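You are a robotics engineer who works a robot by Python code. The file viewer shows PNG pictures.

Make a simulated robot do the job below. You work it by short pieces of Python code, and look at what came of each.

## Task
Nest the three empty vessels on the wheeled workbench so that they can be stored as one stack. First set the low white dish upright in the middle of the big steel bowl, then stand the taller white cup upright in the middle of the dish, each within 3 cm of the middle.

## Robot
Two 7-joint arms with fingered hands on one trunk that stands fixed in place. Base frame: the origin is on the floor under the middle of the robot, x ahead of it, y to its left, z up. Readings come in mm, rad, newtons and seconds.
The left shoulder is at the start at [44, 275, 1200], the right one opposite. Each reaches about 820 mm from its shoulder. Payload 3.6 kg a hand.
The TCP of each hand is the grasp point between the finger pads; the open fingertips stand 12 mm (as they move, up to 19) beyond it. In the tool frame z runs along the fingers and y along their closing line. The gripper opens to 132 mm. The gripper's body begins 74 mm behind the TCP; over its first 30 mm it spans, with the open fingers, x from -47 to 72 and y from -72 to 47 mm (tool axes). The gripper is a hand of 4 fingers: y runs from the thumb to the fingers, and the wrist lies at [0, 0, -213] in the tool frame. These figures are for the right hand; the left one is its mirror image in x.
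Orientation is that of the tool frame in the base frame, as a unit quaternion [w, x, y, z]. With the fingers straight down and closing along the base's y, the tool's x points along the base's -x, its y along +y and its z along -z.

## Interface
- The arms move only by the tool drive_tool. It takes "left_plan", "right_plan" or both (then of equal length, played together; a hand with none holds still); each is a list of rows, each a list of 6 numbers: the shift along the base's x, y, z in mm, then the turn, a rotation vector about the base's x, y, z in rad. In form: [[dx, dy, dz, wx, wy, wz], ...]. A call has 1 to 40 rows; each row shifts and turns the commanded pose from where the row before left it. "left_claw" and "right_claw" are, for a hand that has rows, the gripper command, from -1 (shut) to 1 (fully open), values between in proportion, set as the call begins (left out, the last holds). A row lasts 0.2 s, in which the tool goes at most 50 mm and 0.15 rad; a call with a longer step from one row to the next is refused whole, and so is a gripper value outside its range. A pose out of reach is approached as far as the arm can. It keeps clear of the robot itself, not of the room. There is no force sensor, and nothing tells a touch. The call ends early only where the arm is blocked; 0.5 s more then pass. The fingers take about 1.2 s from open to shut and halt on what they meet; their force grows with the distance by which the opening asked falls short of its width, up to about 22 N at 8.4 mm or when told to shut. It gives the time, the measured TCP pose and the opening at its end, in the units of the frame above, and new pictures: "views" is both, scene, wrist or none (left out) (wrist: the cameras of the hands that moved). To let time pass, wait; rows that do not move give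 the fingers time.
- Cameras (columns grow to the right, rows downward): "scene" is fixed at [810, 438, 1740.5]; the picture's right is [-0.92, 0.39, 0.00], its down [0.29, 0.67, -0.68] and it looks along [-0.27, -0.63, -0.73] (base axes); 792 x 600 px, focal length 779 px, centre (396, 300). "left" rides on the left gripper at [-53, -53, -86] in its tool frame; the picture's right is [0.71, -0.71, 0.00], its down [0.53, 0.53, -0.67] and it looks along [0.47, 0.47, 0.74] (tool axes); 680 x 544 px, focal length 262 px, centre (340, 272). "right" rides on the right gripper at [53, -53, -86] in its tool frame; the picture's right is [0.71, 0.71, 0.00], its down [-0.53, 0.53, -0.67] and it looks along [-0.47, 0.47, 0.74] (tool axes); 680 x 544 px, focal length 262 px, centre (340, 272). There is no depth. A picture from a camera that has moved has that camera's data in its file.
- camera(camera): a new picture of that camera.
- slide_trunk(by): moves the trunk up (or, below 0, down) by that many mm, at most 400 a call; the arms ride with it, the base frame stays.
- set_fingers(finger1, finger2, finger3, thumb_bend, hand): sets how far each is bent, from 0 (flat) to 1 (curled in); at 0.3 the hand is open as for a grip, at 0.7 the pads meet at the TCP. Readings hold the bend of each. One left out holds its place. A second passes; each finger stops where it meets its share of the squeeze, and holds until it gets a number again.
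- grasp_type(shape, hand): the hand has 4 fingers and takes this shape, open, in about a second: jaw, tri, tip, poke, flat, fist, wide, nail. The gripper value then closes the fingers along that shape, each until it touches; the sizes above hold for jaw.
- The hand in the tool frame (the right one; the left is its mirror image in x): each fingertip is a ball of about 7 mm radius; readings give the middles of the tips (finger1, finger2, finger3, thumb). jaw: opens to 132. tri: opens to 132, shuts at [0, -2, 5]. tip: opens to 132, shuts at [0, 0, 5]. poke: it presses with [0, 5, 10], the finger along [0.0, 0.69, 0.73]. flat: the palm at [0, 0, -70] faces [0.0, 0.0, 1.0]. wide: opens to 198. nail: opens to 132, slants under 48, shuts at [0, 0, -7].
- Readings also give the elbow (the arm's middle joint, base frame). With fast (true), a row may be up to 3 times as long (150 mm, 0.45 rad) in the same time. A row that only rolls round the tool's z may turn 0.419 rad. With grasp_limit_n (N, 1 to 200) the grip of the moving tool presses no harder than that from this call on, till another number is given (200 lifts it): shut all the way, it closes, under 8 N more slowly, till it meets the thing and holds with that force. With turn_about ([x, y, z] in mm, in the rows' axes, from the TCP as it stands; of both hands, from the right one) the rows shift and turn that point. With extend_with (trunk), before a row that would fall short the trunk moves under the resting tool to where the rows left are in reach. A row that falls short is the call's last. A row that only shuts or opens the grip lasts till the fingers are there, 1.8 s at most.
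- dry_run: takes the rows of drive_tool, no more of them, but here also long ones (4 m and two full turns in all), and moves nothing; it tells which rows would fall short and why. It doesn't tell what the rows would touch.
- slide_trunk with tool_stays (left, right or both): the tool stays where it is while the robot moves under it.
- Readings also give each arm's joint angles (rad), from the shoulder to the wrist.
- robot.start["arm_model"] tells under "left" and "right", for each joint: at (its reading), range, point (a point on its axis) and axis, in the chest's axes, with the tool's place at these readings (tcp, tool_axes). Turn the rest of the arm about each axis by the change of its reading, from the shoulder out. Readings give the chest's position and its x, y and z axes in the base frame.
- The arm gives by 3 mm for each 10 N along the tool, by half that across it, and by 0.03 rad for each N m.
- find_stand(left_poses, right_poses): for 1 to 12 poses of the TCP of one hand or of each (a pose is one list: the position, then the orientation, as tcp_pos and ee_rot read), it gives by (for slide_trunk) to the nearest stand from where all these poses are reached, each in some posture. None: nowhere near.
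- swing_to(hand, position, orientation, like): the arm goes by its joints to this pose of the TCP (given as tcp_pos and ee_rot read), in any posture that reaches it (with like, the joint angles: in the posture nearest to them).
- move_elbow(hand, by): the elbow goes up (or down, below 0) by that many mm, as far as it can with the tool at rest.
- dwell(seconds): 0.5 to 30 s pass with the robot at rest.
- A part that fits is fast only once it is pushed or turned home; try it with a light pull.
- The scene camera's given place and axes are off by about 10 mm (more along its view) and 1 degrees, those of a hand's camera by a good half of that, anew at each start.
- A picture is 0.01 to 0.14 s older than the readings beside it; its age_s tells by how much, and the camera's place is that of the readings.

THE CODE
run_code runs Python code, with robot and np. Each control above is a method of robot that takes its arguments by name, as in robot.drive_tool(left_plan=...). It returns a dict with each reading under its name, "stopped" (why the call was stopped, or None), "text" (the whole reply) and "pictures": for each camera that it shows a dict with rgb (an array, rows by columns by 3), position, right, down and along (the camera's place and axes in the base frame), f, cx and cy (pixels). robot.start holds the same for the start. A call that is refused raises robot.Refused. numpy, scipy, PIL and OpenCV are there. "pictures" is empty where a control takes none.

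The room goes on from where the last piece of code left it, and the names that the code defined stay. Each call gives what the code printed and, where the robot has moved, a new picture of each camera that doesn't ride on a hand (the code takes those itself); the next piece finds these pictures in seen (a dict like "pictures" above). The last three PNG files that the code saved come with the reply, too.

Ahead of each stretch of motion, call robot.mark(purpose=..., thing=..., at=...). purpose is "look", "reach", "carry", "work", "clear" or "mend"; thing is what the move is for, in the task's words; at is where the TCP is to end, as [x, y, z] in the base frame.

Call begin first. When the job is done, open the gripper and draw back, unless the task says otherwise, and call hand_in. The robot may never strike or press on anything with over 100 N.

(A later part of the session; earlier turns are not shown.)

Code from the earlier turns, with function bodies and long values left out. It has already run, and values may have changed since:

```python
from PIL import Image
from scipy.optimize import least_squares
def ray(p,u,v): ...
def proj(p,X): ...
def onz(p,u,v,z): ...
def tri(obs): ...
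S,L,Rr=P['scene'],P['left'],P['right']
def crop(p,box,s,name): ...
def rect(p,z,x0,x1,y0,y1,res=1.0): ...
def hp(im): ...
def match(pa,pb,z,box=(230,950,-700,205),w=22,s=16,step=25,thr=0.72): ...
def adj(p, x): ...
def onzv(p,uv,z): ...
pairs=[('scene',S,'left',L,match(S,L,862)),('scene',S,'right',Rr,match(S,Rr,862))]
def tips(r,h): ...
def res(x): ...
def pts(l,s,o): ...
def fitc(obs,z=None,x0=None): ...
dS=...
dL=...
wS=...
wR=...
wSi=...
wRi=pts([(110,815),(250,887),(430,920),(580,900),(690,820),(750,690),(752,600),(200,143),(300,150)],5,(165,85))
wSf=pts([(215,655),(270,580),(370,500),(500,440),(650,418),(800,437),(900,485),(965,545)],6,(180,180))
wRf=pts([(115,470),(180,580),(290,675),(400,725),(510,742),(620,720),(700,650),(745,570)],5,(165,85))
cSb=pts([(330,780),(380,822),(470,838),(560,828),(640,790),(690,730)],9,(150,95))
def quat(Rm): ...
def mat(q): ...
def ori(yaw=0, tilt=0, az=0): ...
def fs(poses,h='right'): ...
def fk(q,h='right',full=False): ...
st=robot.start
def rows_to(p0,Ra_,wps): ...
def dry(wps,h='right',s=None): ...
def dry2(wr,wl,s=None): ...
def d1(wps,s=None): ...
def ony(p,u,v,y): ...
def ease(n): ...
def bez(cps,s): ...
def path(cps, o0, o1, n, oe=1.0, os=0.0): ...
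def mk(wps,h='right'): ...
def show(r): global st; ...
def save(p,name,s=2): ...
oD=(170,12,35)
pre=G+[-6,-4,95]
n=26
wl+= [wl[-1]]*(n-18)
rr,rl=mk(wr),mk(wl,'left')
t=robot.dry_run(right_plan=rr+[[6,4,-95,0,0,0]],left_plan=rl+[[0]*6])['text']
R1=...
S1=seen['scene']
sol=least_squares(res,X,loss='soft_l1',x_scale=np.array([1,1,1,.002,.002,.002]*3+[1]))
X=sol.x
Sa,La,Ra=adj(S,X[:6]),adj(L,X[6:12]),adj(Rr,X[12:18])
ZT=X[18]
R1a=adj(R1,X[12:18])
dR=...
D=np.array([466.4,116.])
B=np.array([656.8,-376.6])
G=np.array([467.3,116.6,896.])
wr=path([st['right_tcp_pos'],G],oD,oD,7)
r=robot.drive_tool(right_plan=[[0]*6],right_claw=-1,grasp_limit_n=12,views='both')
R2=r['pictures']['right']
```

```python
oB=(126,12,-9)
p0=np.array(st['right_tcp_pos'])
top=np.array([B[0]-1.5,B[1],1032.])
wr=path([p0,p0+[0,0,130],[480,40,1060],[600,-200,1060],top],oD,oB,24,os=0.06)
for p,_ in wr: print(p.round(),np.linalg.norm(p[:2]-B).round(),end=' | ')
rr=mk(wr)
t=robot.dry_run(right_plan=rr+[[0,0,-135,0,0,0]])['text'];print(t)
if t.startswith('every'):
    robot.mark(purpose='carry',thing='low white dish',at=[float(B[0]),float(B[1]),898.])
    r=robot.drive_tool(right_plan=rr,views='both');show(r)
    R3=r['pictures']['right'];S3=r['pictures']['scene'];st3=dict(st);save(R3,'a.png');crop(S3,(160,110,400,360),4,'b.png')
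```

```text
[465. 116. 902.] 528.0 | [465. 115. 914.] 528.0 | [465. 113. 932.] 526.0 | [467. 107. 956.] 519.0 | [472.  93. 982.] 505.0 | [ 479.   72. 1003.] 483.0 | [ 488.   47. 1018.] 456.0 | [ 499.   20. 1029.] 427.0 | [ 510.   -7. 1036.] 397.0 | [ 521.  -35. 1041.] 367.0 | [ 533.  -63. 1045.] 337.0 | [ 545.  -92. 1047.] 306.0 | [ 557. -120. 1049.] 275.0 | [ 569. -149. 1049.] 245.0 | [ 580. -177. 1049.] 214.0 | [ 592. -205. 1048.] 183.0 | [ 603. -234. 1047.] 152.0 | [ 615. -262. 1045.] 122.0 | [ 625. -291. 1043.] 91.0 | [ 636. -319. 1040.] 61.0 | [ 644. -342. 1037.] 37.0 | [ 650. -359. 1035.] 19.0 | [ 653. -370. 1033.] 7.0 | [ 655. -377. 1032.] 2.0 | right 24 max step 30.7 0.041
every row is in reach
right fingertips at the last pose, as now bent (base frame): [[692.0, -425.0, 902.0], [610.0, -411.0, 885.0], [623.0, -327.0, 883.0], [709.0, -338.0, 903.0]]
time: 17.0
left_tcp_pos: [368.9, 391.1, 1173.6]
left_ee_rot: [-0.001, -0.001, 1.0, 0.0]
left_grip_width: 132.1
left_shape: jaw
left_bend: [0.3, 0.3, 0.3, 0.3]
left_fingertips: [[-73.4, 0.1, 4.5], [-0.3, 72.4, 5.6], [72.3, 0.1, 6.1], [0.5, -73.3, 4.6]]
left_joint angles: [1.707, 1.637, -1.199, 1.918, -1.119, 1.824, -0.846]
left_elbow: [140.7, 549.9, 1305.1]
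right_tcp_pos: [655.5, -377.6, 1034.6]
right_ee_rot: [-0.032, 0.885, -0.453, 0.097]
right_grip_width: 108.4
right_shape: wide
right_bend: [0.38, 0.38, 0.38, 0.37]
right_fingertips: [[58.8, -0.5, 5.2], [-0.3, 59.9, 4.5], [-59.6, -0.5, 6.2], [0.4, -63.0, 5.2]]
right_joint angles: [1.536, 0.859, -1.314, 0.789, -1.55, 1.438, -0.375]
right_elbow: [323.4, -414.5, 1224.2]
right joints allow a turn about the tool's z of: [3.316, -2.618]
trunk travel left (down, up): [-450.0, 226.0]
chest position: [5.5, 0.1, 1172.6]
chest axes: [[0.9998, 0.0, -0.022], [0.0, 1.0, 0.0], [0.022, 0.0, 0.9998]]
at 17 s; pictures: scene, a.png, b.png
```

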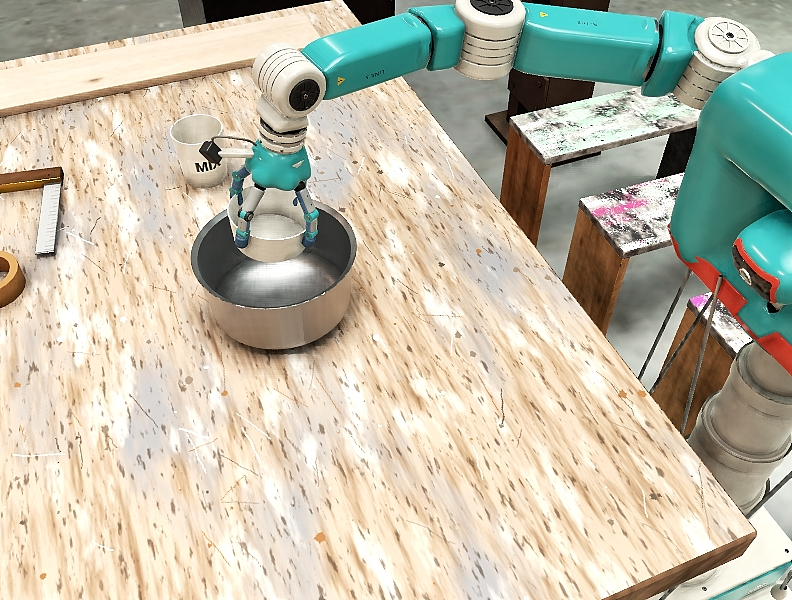

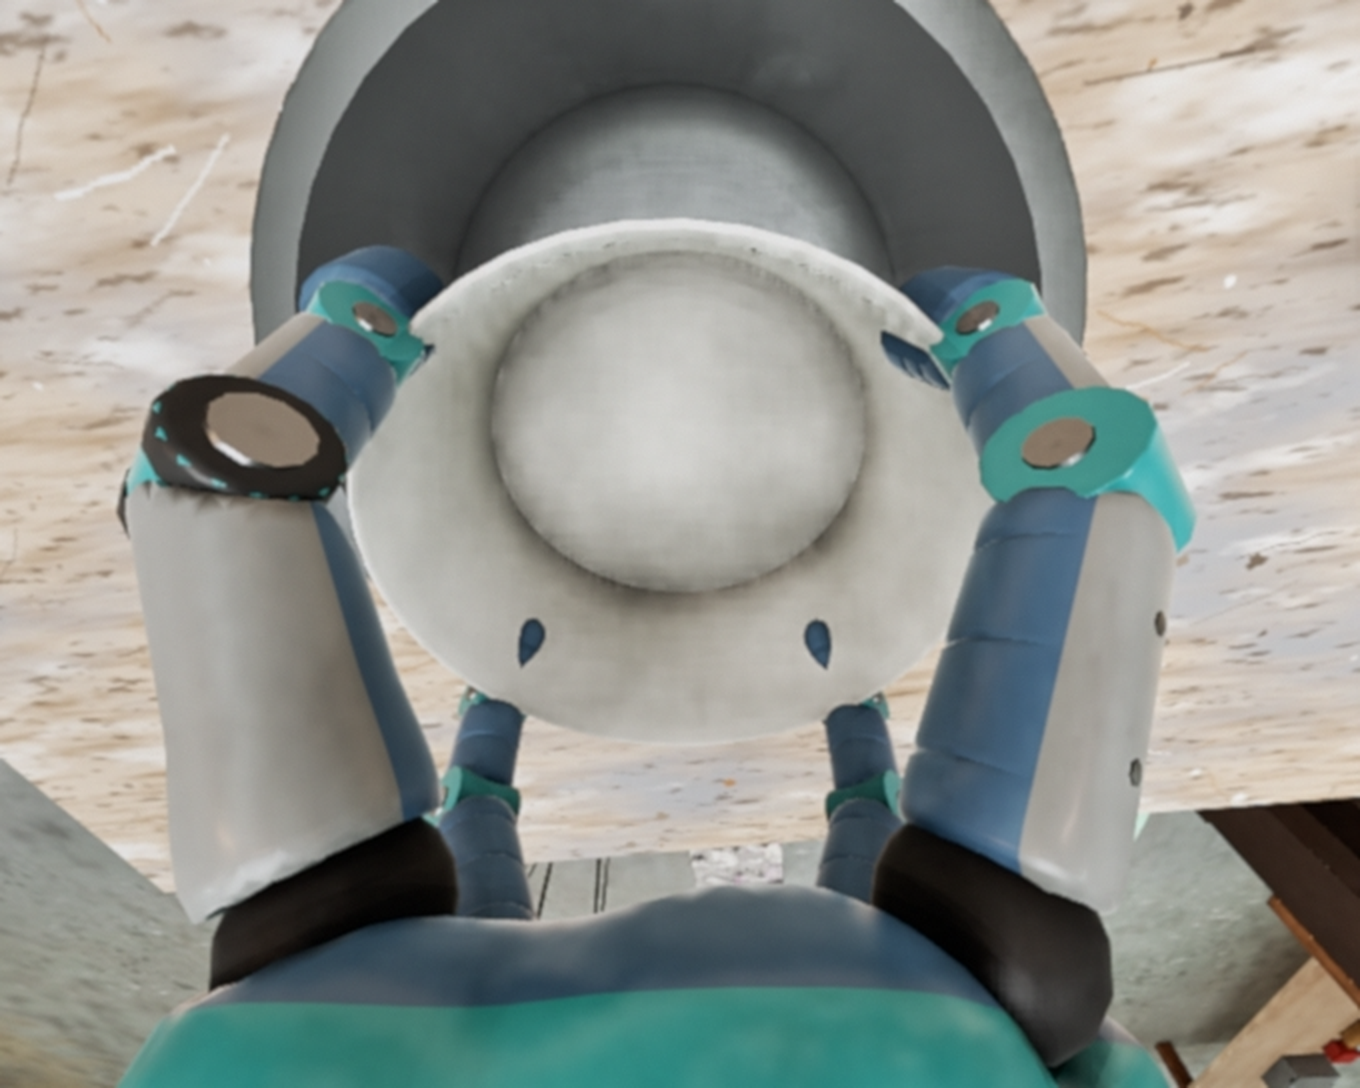

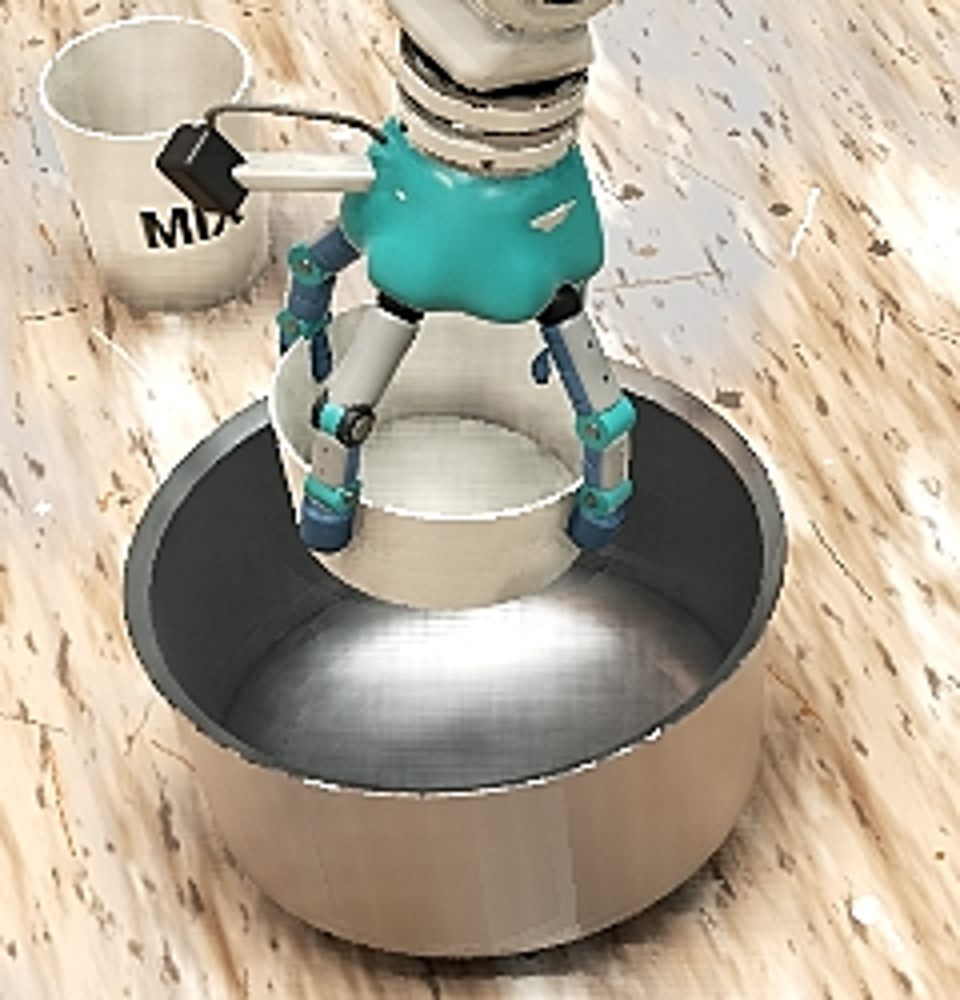

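```python
R3a=adj(R3,X[12:18]);R2a=adj(R2,X[12:18])
def onplane(p,uv,c,n):
    uv=np.atleast_2d(uv)
    d=p['along']+np.outer((uv[:,0]-p['cx'])/p['f'],p['right'])+np.outer((uv[:,1]-p['cy'])/p['f'],p['down'])
    return p['position']+d*(((c-p['position'])@n)/(d@n))[:,None]
def fitpose(obs,x0):
    # obs: (cam, uv, radius, depth under the rim)
    def f(x):
        n=np.array([x[3],x[4],1.]);n/=np.linalg.norm(n);out=[]
        for p,uv,rad,dep in obs:
            c=x[:3]-n*dep;out.append(np.linalg.norm(onplane(p,uv,c,n)-c,axis=1)-rad)
        return np.concatenate(out)
    s=least_squares(f,[*x0,0,0],x_scale=[1,1,1,.02,.02]);return s.x,np.std(s.fun)
rim2=pts([(670,202),(560,213),(480,248),(430,285),(343,510),(400,670),(520,745),(670,775),(820,746),(935,665),(900,290),(850,248),(770,214)],2,(0,0))
fl2=pts([(675,272),(580,296),(515,360),(488,450),(512,540),(580,600),(675,622),(770,598),(835,535),(858,450),(832,360),(765,295)],2,(0,0))
x,e=fitpose([(R2a,rim2,60.4,0),(R2a,fl2,49.5,47)],[466,116,908]);print(x.round(3),e)
rim3=pts([(670,218),(570,229),(490,259),(440,292),(348,490),(368,580),(440,672),(540,723),(675,744),(810,723),(920,665),(900,292),(850,258),(770,229)],2,(0,0))
fl3=pts([(680,252),(590,272),(520,330),(492,420),(515,510),(585,572),(680,593),(770,570),(840,505),(866,420),(838,330),(770,272)],2,(0,0))
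sr=pts([(360,505),(450,520),(530,512),(580,488),(305,472),(275,420),(273,380),(295,340)],4,(160,110))
x,e=fitpose([(R3a,rim3,60.4,0),(R3a,fl3,49.5,47)],[655,-377,1045]);print(x.round(3),e);xd=x
x,e=fitpose([(R3a,rim3,60.4,0),(R3a,fl3,49.5,47),(Sa,sr,60.4,0)],[655,-377,1045]);print(x.round(3),e)
print(mat(st['right_ee_rot'])[:,2])
bo=pts([(340,3),(290,85),(262,170),(250,260),(255,335),(990,3),(1040,80),(1072,160),(1086,250),(1084,335)],2,(0,0))
bi=pts([(437,3),(370,70),(325,150),(300,240),(298,290),(897,3),(965,70),(1012,150),(1038,240)],2,(0,0))
print(fitc([(R3a,bo),(Sa,wS),(Ra,wR)]),fitc([(R3a,bo)],z=979.5),fitc([(R3a,bi),(Sa,wSi),(Ra,wRi)]))
bf=pts([(455,265),(480,200),(530,140),(600,98),(675,85),(750,98),(820,145),(868,205),(890,265)],2,(0,0))
print(fitc([(R3a,bf),(Sa,wSf),(Ra,wRf)]))
```

```text
[ 4.67351e+02  1.15849e+02  9.09656e+02 -9.00000e-03 -1.60000e-02] 0.6562486507072667
[ 6.556480e+02 -3.809630e+02  1.046421e+03 -1.510000e-01  1.000000e-02] 0.616934074548293
[ 6.544680e+02 -3.798220e+02  1.046017e+03 -1.640000e-01  2.400000e-02] 1.3193557639442757
[ 0.20090963 -0.03127744 -0.97911033]
(array([ 657.1, -377.3,  118.3,  979.5]), np.float64(1.33)) (array([ 662.2, -378.3,  117.1]), np.float64(0.11)) (array([ 657.8, -377.6,  110.4,  973.5]), np.float64(1.64))
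(array([ 657. , -377.7,  106.3,  874.1]), np.float64(1.43))
at 17 s; pictures: none, as the robot has not moved
```

```python
import re
C=np.array([690.3,-734.6])
def reach(p,o):
    t=d1([(p,o)])
    if t.startswith('every') or 'another posture' in t: return 0
    m=re.search(r'trunk moved by (-?[\d.]+)',t)
    return float(m.group(1)) if m else None
for t in (50,52,53,54,55,56,58,60):
    a=np.radians(-36);u=np.array([np.cos(a),np.sin(a)])
    print(t,[reach([*(C-u*k),951],ori(144,t,-36)) for k in (0,4,8,12)])
for t in (0,2,3,4,5,6):
    print('bowl',t,[reach([x,-377,897],ori(126,t,-9)) for x in (657,663)])
for h in (-50,-100,-150,-200,-250,-300):
    lo,hi=630,760
    for _ in range(7):
        m=(lo+hi)/2
        if reach([m,-276,982+h],ori(135)) is None: hi=m
        else: lo=m
    print(h,lo,reach([lo,-276,982+h],ori(135)))
```

```text
50 [None, None, None, -150.0]
52 [None, -200.0, -150.0, -100.0]
53 [None, -150.0, -100.0, -100.0]
54 [-200.0, -150.0, -100.0, -100.0]
55 [-150.0, -100.0, -100.0, -50.0]
56 [-150.0, -100.0, -100.0, -50.0]
58 [-100.0, -100.0, -50.0, -50.0]
60 [-100.0, -50.0, -50.0, -50.0]
bowl 0 [None, None]
bowl 2 [-100.0, -200.0]
bowl 3 [-100.0, -150.0]
bowl 4 [-50.0, -100.0]
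bowl 5 [-50.0, -50.0]
bowl 6 [0, -50.0]
-50 658.4375 -150.0
-100 667.578125 -200.0
-150 680.78125 -300.0
-200 696.015625 -400.0
-250 712.265625 -450.0
-300 728.515625 -450.0
at 17 s; pictures: scene
```

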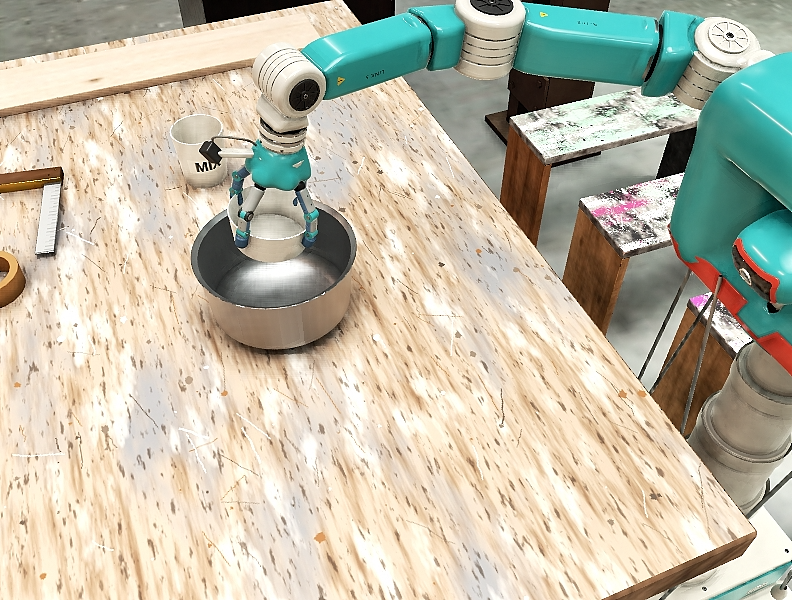

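```python
Rm=mat(st['right_ee_rot']);tp=np.array(st['right_tcp_pos'])
nd=np.array([-0.155,0.015,1]);nd/=np.linalg.norm(nd)
dish_c=Rm.T@(np.array([655.2,-380.5,1046.3])-tp);dish_n=Rm.T@nd;print(dish_c,dish_n)
r=robot.slide_trunk(by=-110);show(r)
R4=robot.camera(camera='right')['pictures']['right'];save(R4,'a.png')
```

```text
[  3.84628734   0.24861778 -11.42515921] [ 0.04182875 -0.02967607 -0.99868398]
time: 18.9
left_tcp_pos: [369.0, 389.2, 1063.5]
left_ee_rot: [-0.001, -0.001, 1.0, 0.0]
left_grip_width: 132.1
left_shape: jaw
left_bend: [0.3, 0.3, 0.3, 0.3]
left_fingertips: [[-73.4, 0.1, 4.5], [-0.3, 72.4, 5.6], [72.3, 0.1, 6.1], [0.5, -73.3, 4.6]]
left_joint angles: [1.299, 1.564, -0.607, 1.936, -1.169, 1.995, -0.75]
left_elbow: [173.7, 560.5, 1148.3]
right_tcp_pos: [656.3, -375.4, 925.6]
right_ee_rot: [-0.032, 0.885, -0.454, 0.096]
right_grip_width: 108.4
right_shape: wide
right_bend: [0.38, 0.38, 0.38, 0.37]
right_fingertips: [[58.8, -0.5, 5.2], [0.1, 58.8, 5.4], [-59.6, -0.5, 6.2], [0.4, -63.0, 5.2]]
right_joint angles: [1.555, 0.913, -1.271, 0.883, -1.585, 1.456, -0.326]
right_elbow: [328.9, -422.9, 1113.4]
trunk travel left (down, up): [-340.0, 336.0]
chest position: [14.8, 0.6, 1063.1]
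chest axes: [[0.9977, 0.0, -0.0683], [0.0, 1.0, 0.0], [0.0683, 0.0, 0.9977]]
at 19 s; pictures: scene, a.png
```

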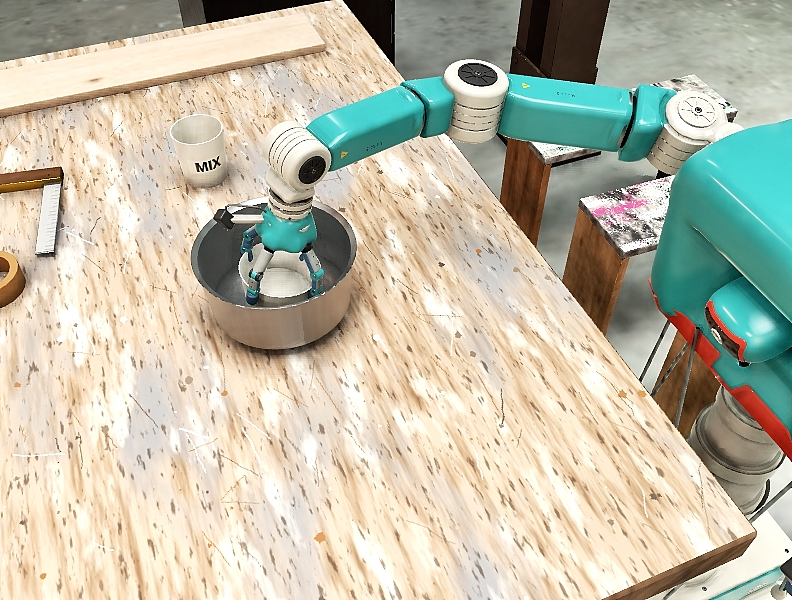

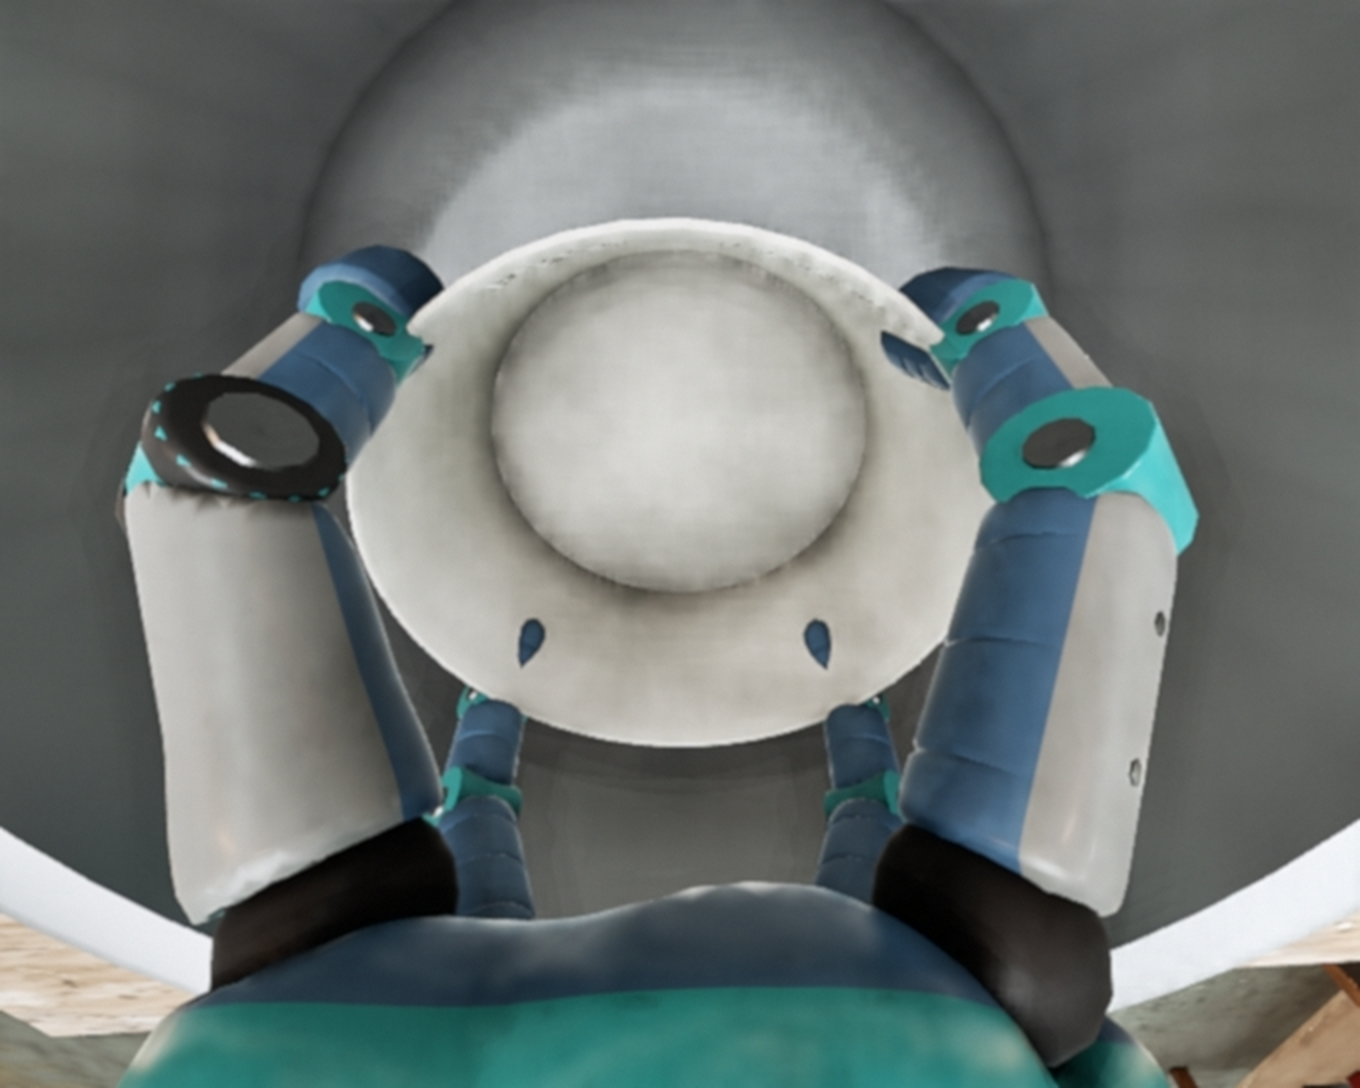

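```python
R4a=adj(R4,X[12:18])
bo4=pts([(3,914),(100,958),(205,994),(1115,1010),(1230,968),(1355,910)],2,(0,0))
bi4=pts([(3,828),(100,888),(205,937),(1115,948),(1230,897),(1355,823)],2,(0,0))
bf4=pts([(302,240),(335,150),(390,65),(460,3),(890,3),(960,68),(1015,160),(1047,250)],2,(0,0))
print(fitc([(R3a,bo),(R4a,bo4),(Sa,wS),(Ra,wR)]),fitc([(R3a,bo),(R4a,bo4)]),fitc([(R3a,bi),(R4a,bi4)]),fitc([(R3a,bf),(R4a,bf4)]))
oB2=(126,5,-9);Rf=ori(*oB2)
base=Rf@(dish_c-48.5*dish_n);print(base,Rf@dish_n)
goal=np.array([662.,-378.5,862.])-base;print(goal)
wr=path([st['right_tcp_pos'],[goal[0],goal[1],912],goal],oB,oB2,6,oe=0.8)
rr=mk(wr);t=robot.dry_run(right_plan=rr)['text'];print(t)
if t.startswith('every'):
    r=robot.drive_tool(right_plan=rr,views='both');show(r)
    R5=r['pictures']['right'];st5=dict(st);save(R5,'a.png');crop(r['pictures']['scene'],(160,140,400,360),4,'b.png')
```

```text
(array([ 657.6, -377.5,  118.5,  978.5]), np.float64(1.44)) (array([ 662.4, -377.9,  117.2,  979.4]), np.float64(0.59)) (array([ 662.4, -377.9,  108.8,  974.2]), np.float64(0.69)) (array([ 659.1, -377. ,  106.1,  871.9]), np.float64(0.35))
[  2.88847256  -2.96714991 -36.86218328] [-0.03756469 -0.0027507   0.99929041]
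[ 659.11152744 -375.53285009  898.86218328]
right 6 max step 5.4 0.031
every row is in reach
right fingertips at the last pose, as now bent (base frame): [[694.0, -424.0, 895.0], [612.0, -411.0, 887.0], [624.0, -328.0, 887.0], [710.0, -339.0, 896.0]]
time: 20.6
left_tcp_pos: [369.0, 390.5, 1062.3]
left_ee_rot: [-0.001, 0.0, 1.0, 0.0]
left_grip_width: 132.1
left_shape: jaw
left_bend: [0.3, 0.3, 0.3, 0.3]
left_fingertips: [[-73.4, 0.1, 4.5], [-0.3, 72.4, 5.6], [72.3, 0.1, 6.1], [0.5, -73.3, 4.6]]
left_joint angles: [1.297, 1.564, -0.611, 1.937, -1.171, 1.993, -0.75]
left_elbow: [173.7, 560.5, 1148.3]
right_tcp_pos: [659.1, -375.3, 902.3]
right_ee_rot: [-0.015, 0.891, -0.452, 0.042]
right_grip_width: 108.1
right_shape: wide
right_bend: [0.38, 0.38, 0.38, 0.37]
right_fingertips: [[58.8, -0.5, 5.2], [0.5, 59.1, 5.0], [-58.6, 0.3, 5.1], [0.4, -63.0, 5.2]]
right_joint angles: [1.564, 0.756, -1.283, 0.569, -1.55, 1.529, -0.499]
right_elbow: [352.8, -380.8, 1101.9]
right joints allow a turn about the tool's z of: [3.491, -2.443]
trunk travel left (down, up): [-340.0, 336.0]
chest position: [14.8, 0.8, 1063.1]
chest axes: [[0.9977, 0.0, -0.0684], [0.0, 1.0, -0.0002], [0.0684, 0.0002, 0.9977]]
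at 21 s; pictures: scene, a.png, b.png
```

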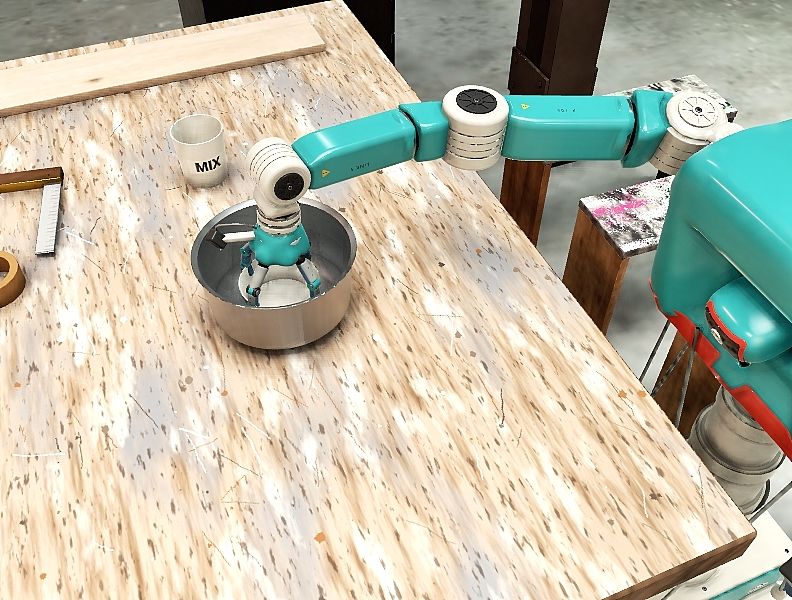

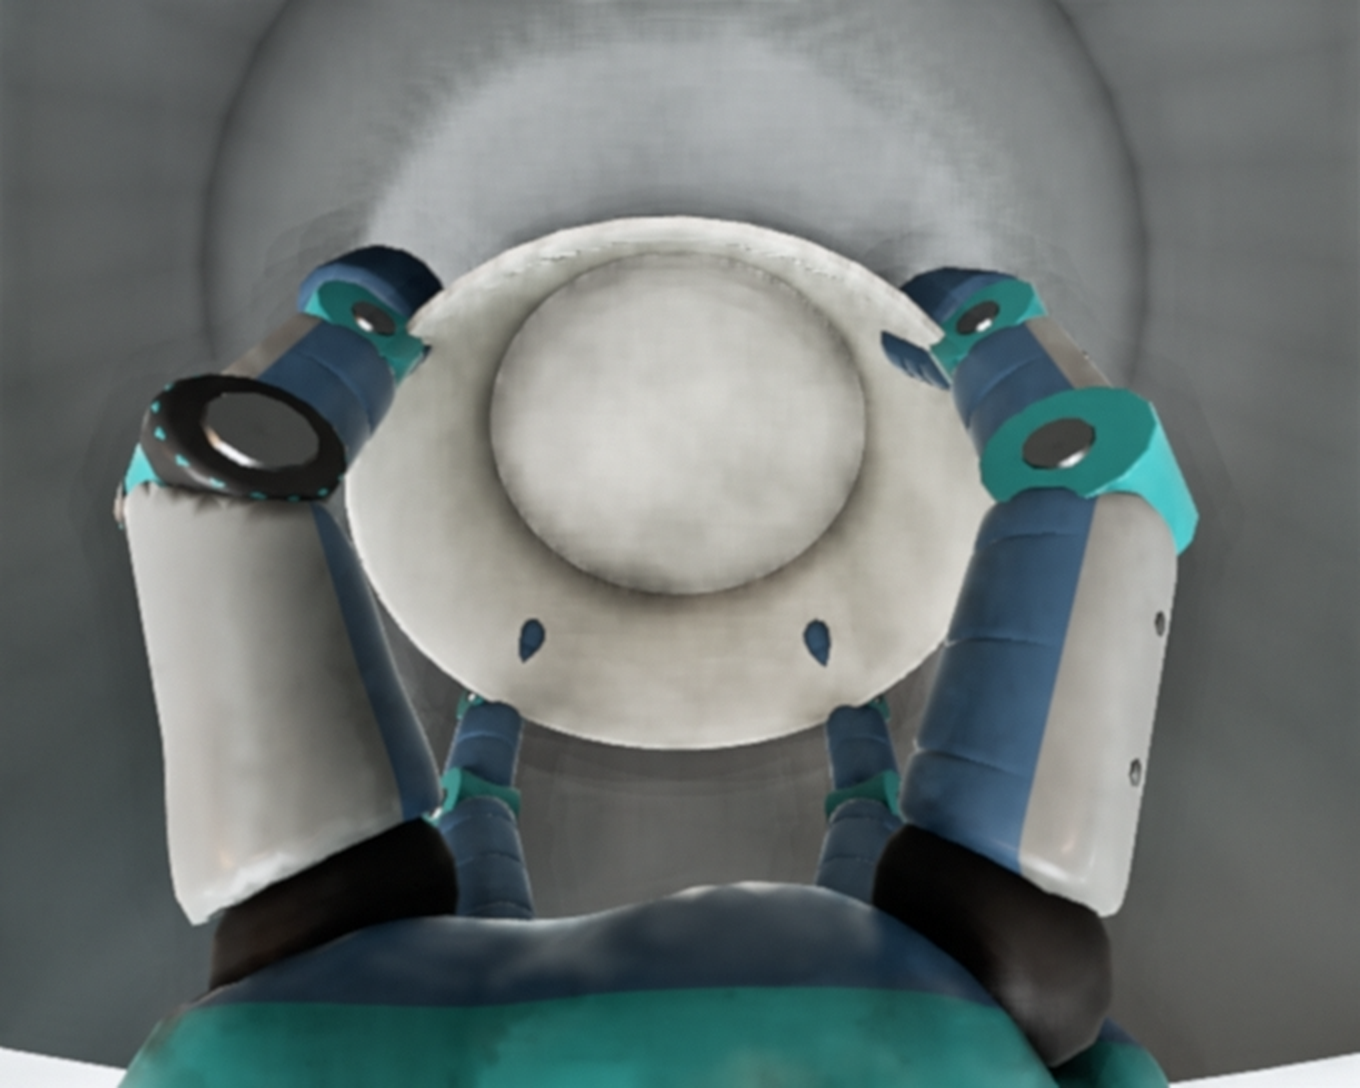

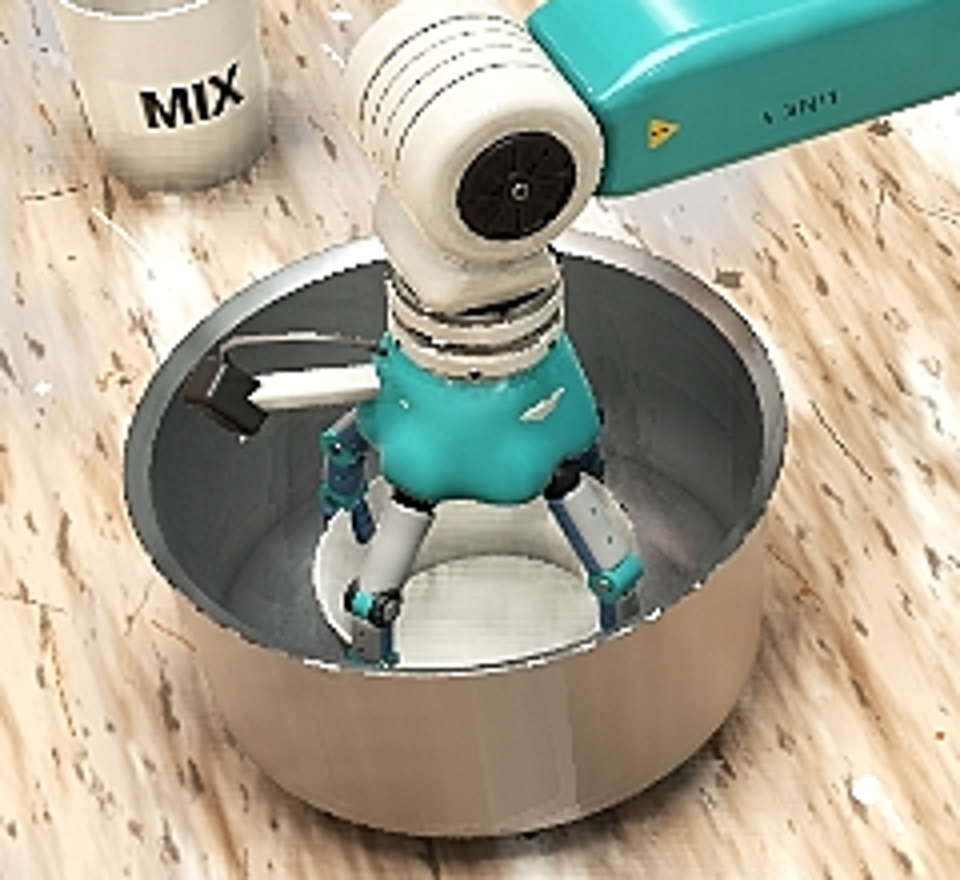

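```python
def finger_pts(d):
    # radial, z of base, j1, j2, tip for a tip radius d
    ds=[50,60,73,90,104]
    j1=[np.interp(d,ds,[52,55,59,66,72]),np.interp(d,ds,[-37,-39,-41,-47,-54])]
    j2=[np.interp(d,ds,[54,61,69,82,93]),np.interp(d,ds,[-10,-12,-14,-23,-33])]
    tp=[d,np.interp(d,ds,[7,6,5,-6,-17])]
    k=np.array([[38,-75],j1,j2,tp],float)
    return np.vstack([np.linspace(k[i],k[i+1],6) for i in range(3)])
def hand(ds):
    out={}
    for n,d,a in zip(('f1','f2','f3','th'),ds,((1,0),(0,1),(-1,0),(0,-1))):
        f=finger_pts(d);out[n]=(np.c_[f[:,0]*a[0],f[:,0]*a[1],f[:,1]],9)
    an=np.linspace(0,2*np.pi,36,endpoint=False)
    out['body']=(np.array([[r_*np.cos(a),r_*np.sin(a),z] for z,r_ in [(-70,44),(-80,46),(-90,45),(-100,44),(-107,44),(-114,44),(-125,39),(-135,37),(-150,36),(-165,38),(-180,45),(-213,60)] for a in an]),0)
    out['cam']=(np.array([[62,-62,-100]]),20)
    return out
def seg(p,a,b):
    a=np.array(a,float);b=np.array(b,float);t=np.clip((p-a)@(b-a)/((b-a)@(b-a)),0,1);return np.linalg.norm(p-a-t[:,None]*(b-a),axis=1)
def vessel(W,c,prof):
    p=np.c_[np.linalg.norm(W[:,:2]-c,axis=1),W[:,2]]
    return np.min([seg(p,a,b) for a,b in zip(prof[:-1],prof[1:])],0)
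PB=[(0,865),(95,865),(105,873),(109,974),(118,979.5)]
PD=[(0,866),(51,866),(60.5,914)]
PC=[(0,861),(37.5,861),(45.5,961)]
def clear(p,Rm,ds,obs):
    o={}
    for n,(q,rad) in hand(ds).items():
        W=np.array(p)+q@Rm.T
        for m,(c,prof) in obs.items():
            o[n+'-'+m]=(vessel(W,c,prof).min()-rad) if prof else W[:,2].min()-rad-860
    return o
def worst(wps,ds,obs,k=4):
    o={}
    for p,Rm in wps:
        for n,v in clear(p,Rm,ds,obs).items(): o[n]=min(o.get(n,1e9),v)
    return [(n,round(float(v),1)) for n,v in sorted(o.items(),key=lambda t:t[1])[:k]]
B=np.array([659.5,-377.5]);Dn=np.array([660.5,-378.])
obs={'bowl':(B,PB),'dish':(Dn,PD),'cup':(C,PC),'table':(None,None)}
oC=(144,57,-36);u=np.array([np.cos(np.radians(-36)),np.sin(np.radians(-36)),0])
GC=np.array([*C,952.])-4*u
preC=GC-62*u+[0,0,45+75]
p0=np.array(st['right_tcp_pos'])
up=np.array([654,-376,1000.])
w1=[(p0+(up-p0)*s,ori(126,5+6*s,-9)) for s in (0.06,0.18,0.36,0.58,0.8,1.0)]
def path2(cps,o0,o1,n,v0=1.0,oe=1.0,os=0.0):
    # as path, but already moving at its start
    u_=np.linspace(0,1,400);Q=np.array([bez(cps,s) for s in u_]);l=np.r_[0,np.cumsum(np.linalg.norm(np.diff(Q,axis=0),axis=1))];l/=l[-1]
    t=(np.arange(n)+.5)/n;v=np.minimum(1,np.minimum(t/0.22+v0,(1-t)/0.22+0.12));ss=np.cumsum(v)/v.sum();out=[]
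    for s in ss:
        k=np.clip((s-os)/(oe-os),0,1)
        out.append((bez(cps,np.interp(s,l,u_)),ori(*(np.array(o0,float)*(1-k)+np.array(o1,float)*k))))
    return out
w2=path2([up,[650,-376,1085],[635,-480,1085],preC],(126,11,-9),oC,14,v0=0.7)
wr=w1+w2
print(worst(wr,[80]*4,obs),worst(w2,[80]*4,obs))
rr=mk(wr);t=robot.dry_run(right_plan=rr)['text'];print(t)
if t.startswith('every'):
    robot.mark(purpose='clear',thing='low white dish',at=[float(v) for v in up])
    r=robot.drive_tool(right_plan=[[0]*6],right_claw=0.48);print(r['right_grip_width'],r['right_tcp_pos'],r['right_fingertips'])
    st={**st,**{k:v for k,v in r.items() if k!='pictures'}}
    R6=robot.camera(camera='right')['pictures']['right'];save(R6,'a.png')
```

```text
[('f1-dish', 5.8), ('f2-dish', 7.0), ('th-dish', 9.0), ('f3-dish', 10.2)] [('f2-bowl', 34.4), ('f3-bowl', 35.7), ('f1-bowl', 62.8), ('th-bowl', 63.7)]
right 20 max step 28.5 0.079
every row is in reach
right fingertips at the last pose, as now bent (base frame): [[666.0, -718.0, 1113.0], [606.0, -747.0, 1063.0], [615.0, -680.0, 1014.0], [678.0, -648.0, 1063.0]]
146.3 [658.4, -375.5, 897.5] [[79.9, 0.9, 1.6], [0.3, 80.3, 0.9], [-80.4, -0.4, 0.7], [0.4, -79.6, 1.0]]
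at 22 s; pictures: scene, a.png
```

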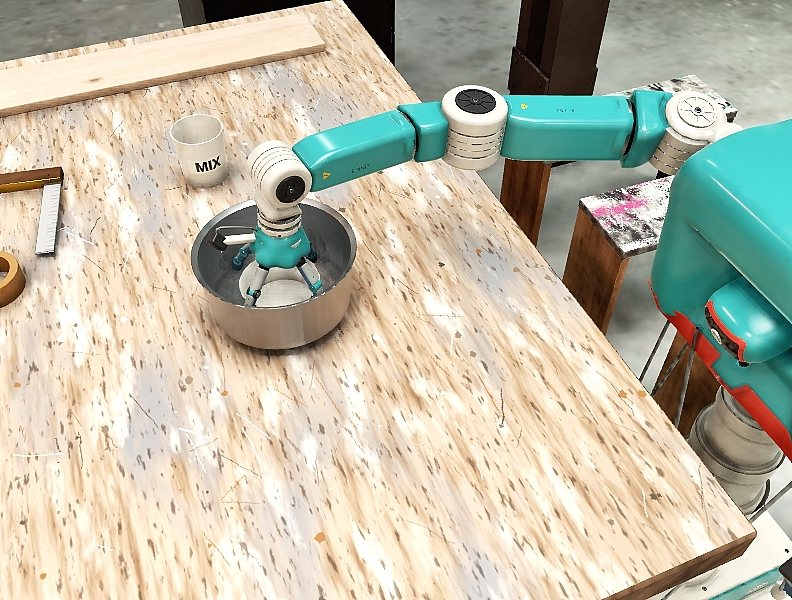

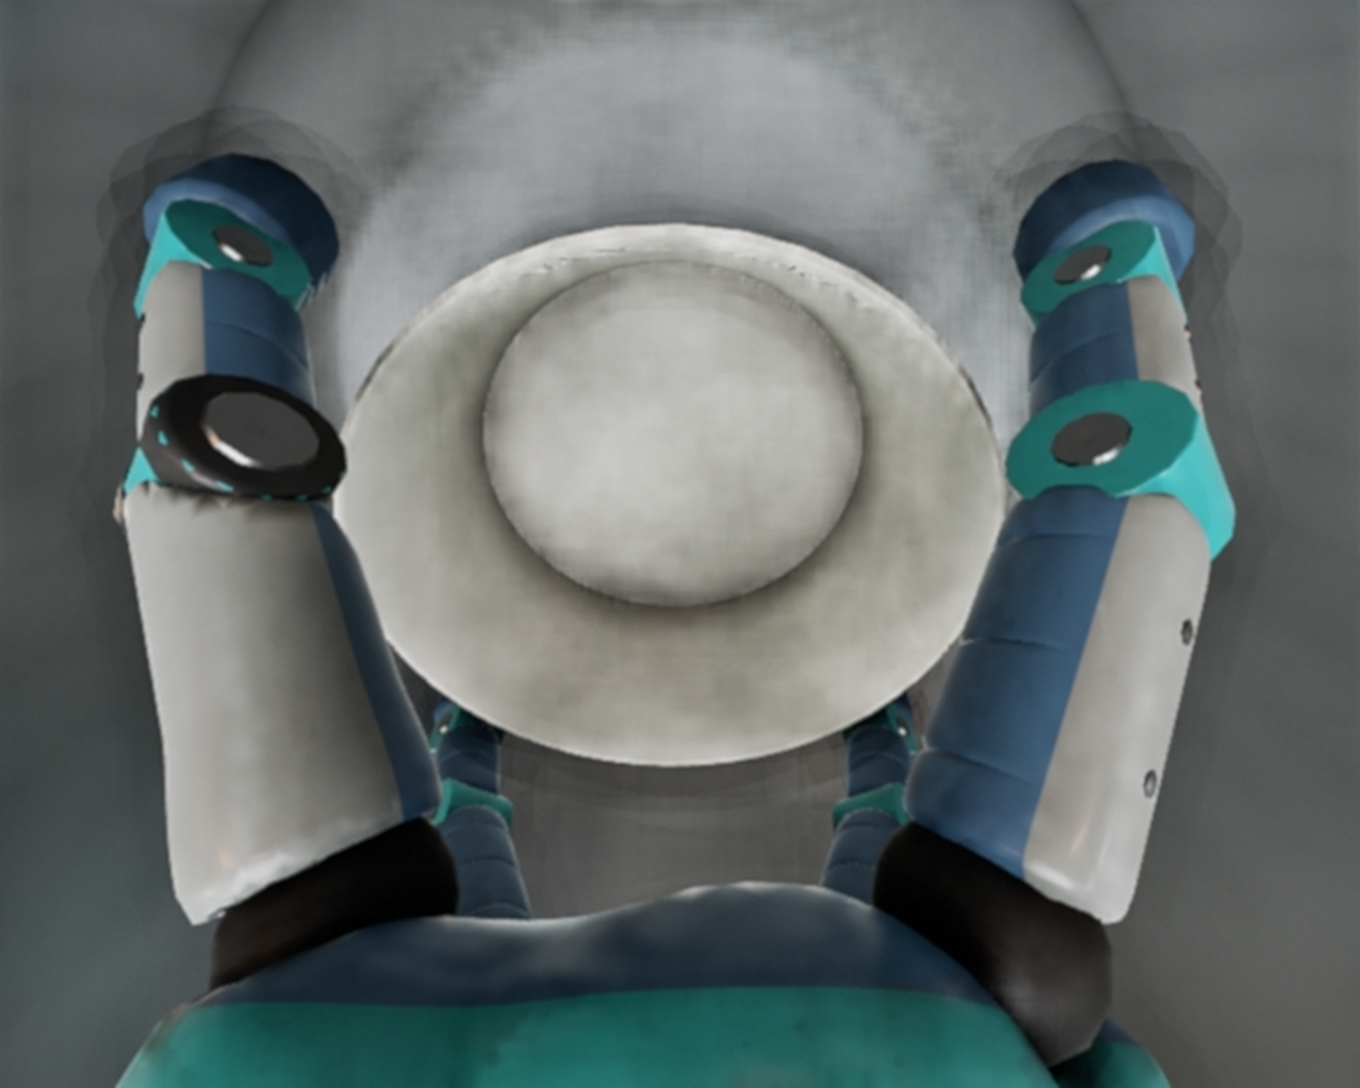

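```python
p0=np.array(st['right_tcp_pos']);up=np.array([655,-376,1008.])
w1=path([p0,[659,-376,950],up],(126,5,-9),(126,11,-9),6,os=0.1)
print(worst(w1,[80]*4,obs))
r=robot.drive_tool(right_plan=mk(w1),views='wrist');print(r['stopped'],r['right_tcp_pos'])
st={**st,**{k:v for k,v in r.items() if k!='pictures'}};R7=r['pictures']['right'];save(R7,'a.png')
w2=path([st['right_tcp_pos'],[650,-390,1080],[635,-500,1085],preC],(126,11,-9),oC,15,os=0.04)
print(worst(w2,[80]*4,obs))
rr=mk(w2);t=robot.dry_run(right_plan=rr)['text'];print(t)
if t.startswith('every'):
    robot.mark(purpose='reach',thing='taller white cup',at=[float(v) for v in GC])
    r=robot.drive_tool(right_plan=rr,views='both');show(r)
    R8=r['pictures']['right'];S8=r['pictures']['scene'];st8=dict(st);save(R8,'b.png');crop(S8,(140,0,400,360),4,'c.png')
```

```text
[('f1-dish', 5.9), ('f2-dish', 7.5), ('th-dish', 8.6), ('f3-dish', 10.2)]
right 6 max step 22.1 0.023
None [655.1, -378.0, 1005.5]
[('f2-bowl', 28.0), ('f3-bowl', 30.7), ('f1-bowl', 49.0), ('th-bowl', 51.4)]
right 15 max step 28.0 0.083
every row is in reach
right fingertips at the last pose, as now bent (base frame): [[673.0, -720.0, 1140.0], [591.0, -759.0, 1073.0], [603.0, -669.0, 1006.0], [685.0, -630.0, 1073.0]]
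time: 27.2
left_tcp_pos: [369.1, 390.2, 1061.6]
left_ee_rot: [-0.001, -0.001, 1.0, 0.0]
left_grip_width: 132.1
left_shape: jaw
left_bend: [0.3, 0.3, 0.3, 0.3]
left_fingertips: [[-73.4, 0.1, 4.5], [-0.3, 72.4, 5.6], [72.3, 0.1, 6.1], [0.5, -73.3, 4.6]]
left_joint angles: [1.297, 1.566, -0.611, 1.936, -1.173, 1.993, -0.752]
left_elbow: [173.7, 560.5, 1148.3]
right_tcp_pos: [636.4, -695.3, 1073.7]
right_ee_rot: [0.148, 0.837, -0.272, 0.452]
right_grip_width: 146.3
right_shape: wide
right_bend: [0.23, 0.24, 0.23, 0.2]
right_fingertips: [[79.9, 0.9, 1.6], [0.3, 80.3, 0.9], [-80.4, -0.4, 0.7], [0.4, -79.6, 1.0]]
right_joint angles: [1.496, 1.463, -1.285, 1.049, -2.005, 0.888, -0.833]
right_elbow: [208.9, -541.7, 1151.1]
right joints allow a turn about the tool's z of: [4.014, -2.269]
trunk travel left (down, up): [-340.0, 336.0]
chest position: [15.3, -0.3, 1063.5]
chest axes: [[0.9976, 0.0, -0.0688], [0.0, 1.0, 0.0001], [0.0688, -0.0001, 0.9976]]
at 27 s; pictures: scene, a.png, b.png, c.png
```

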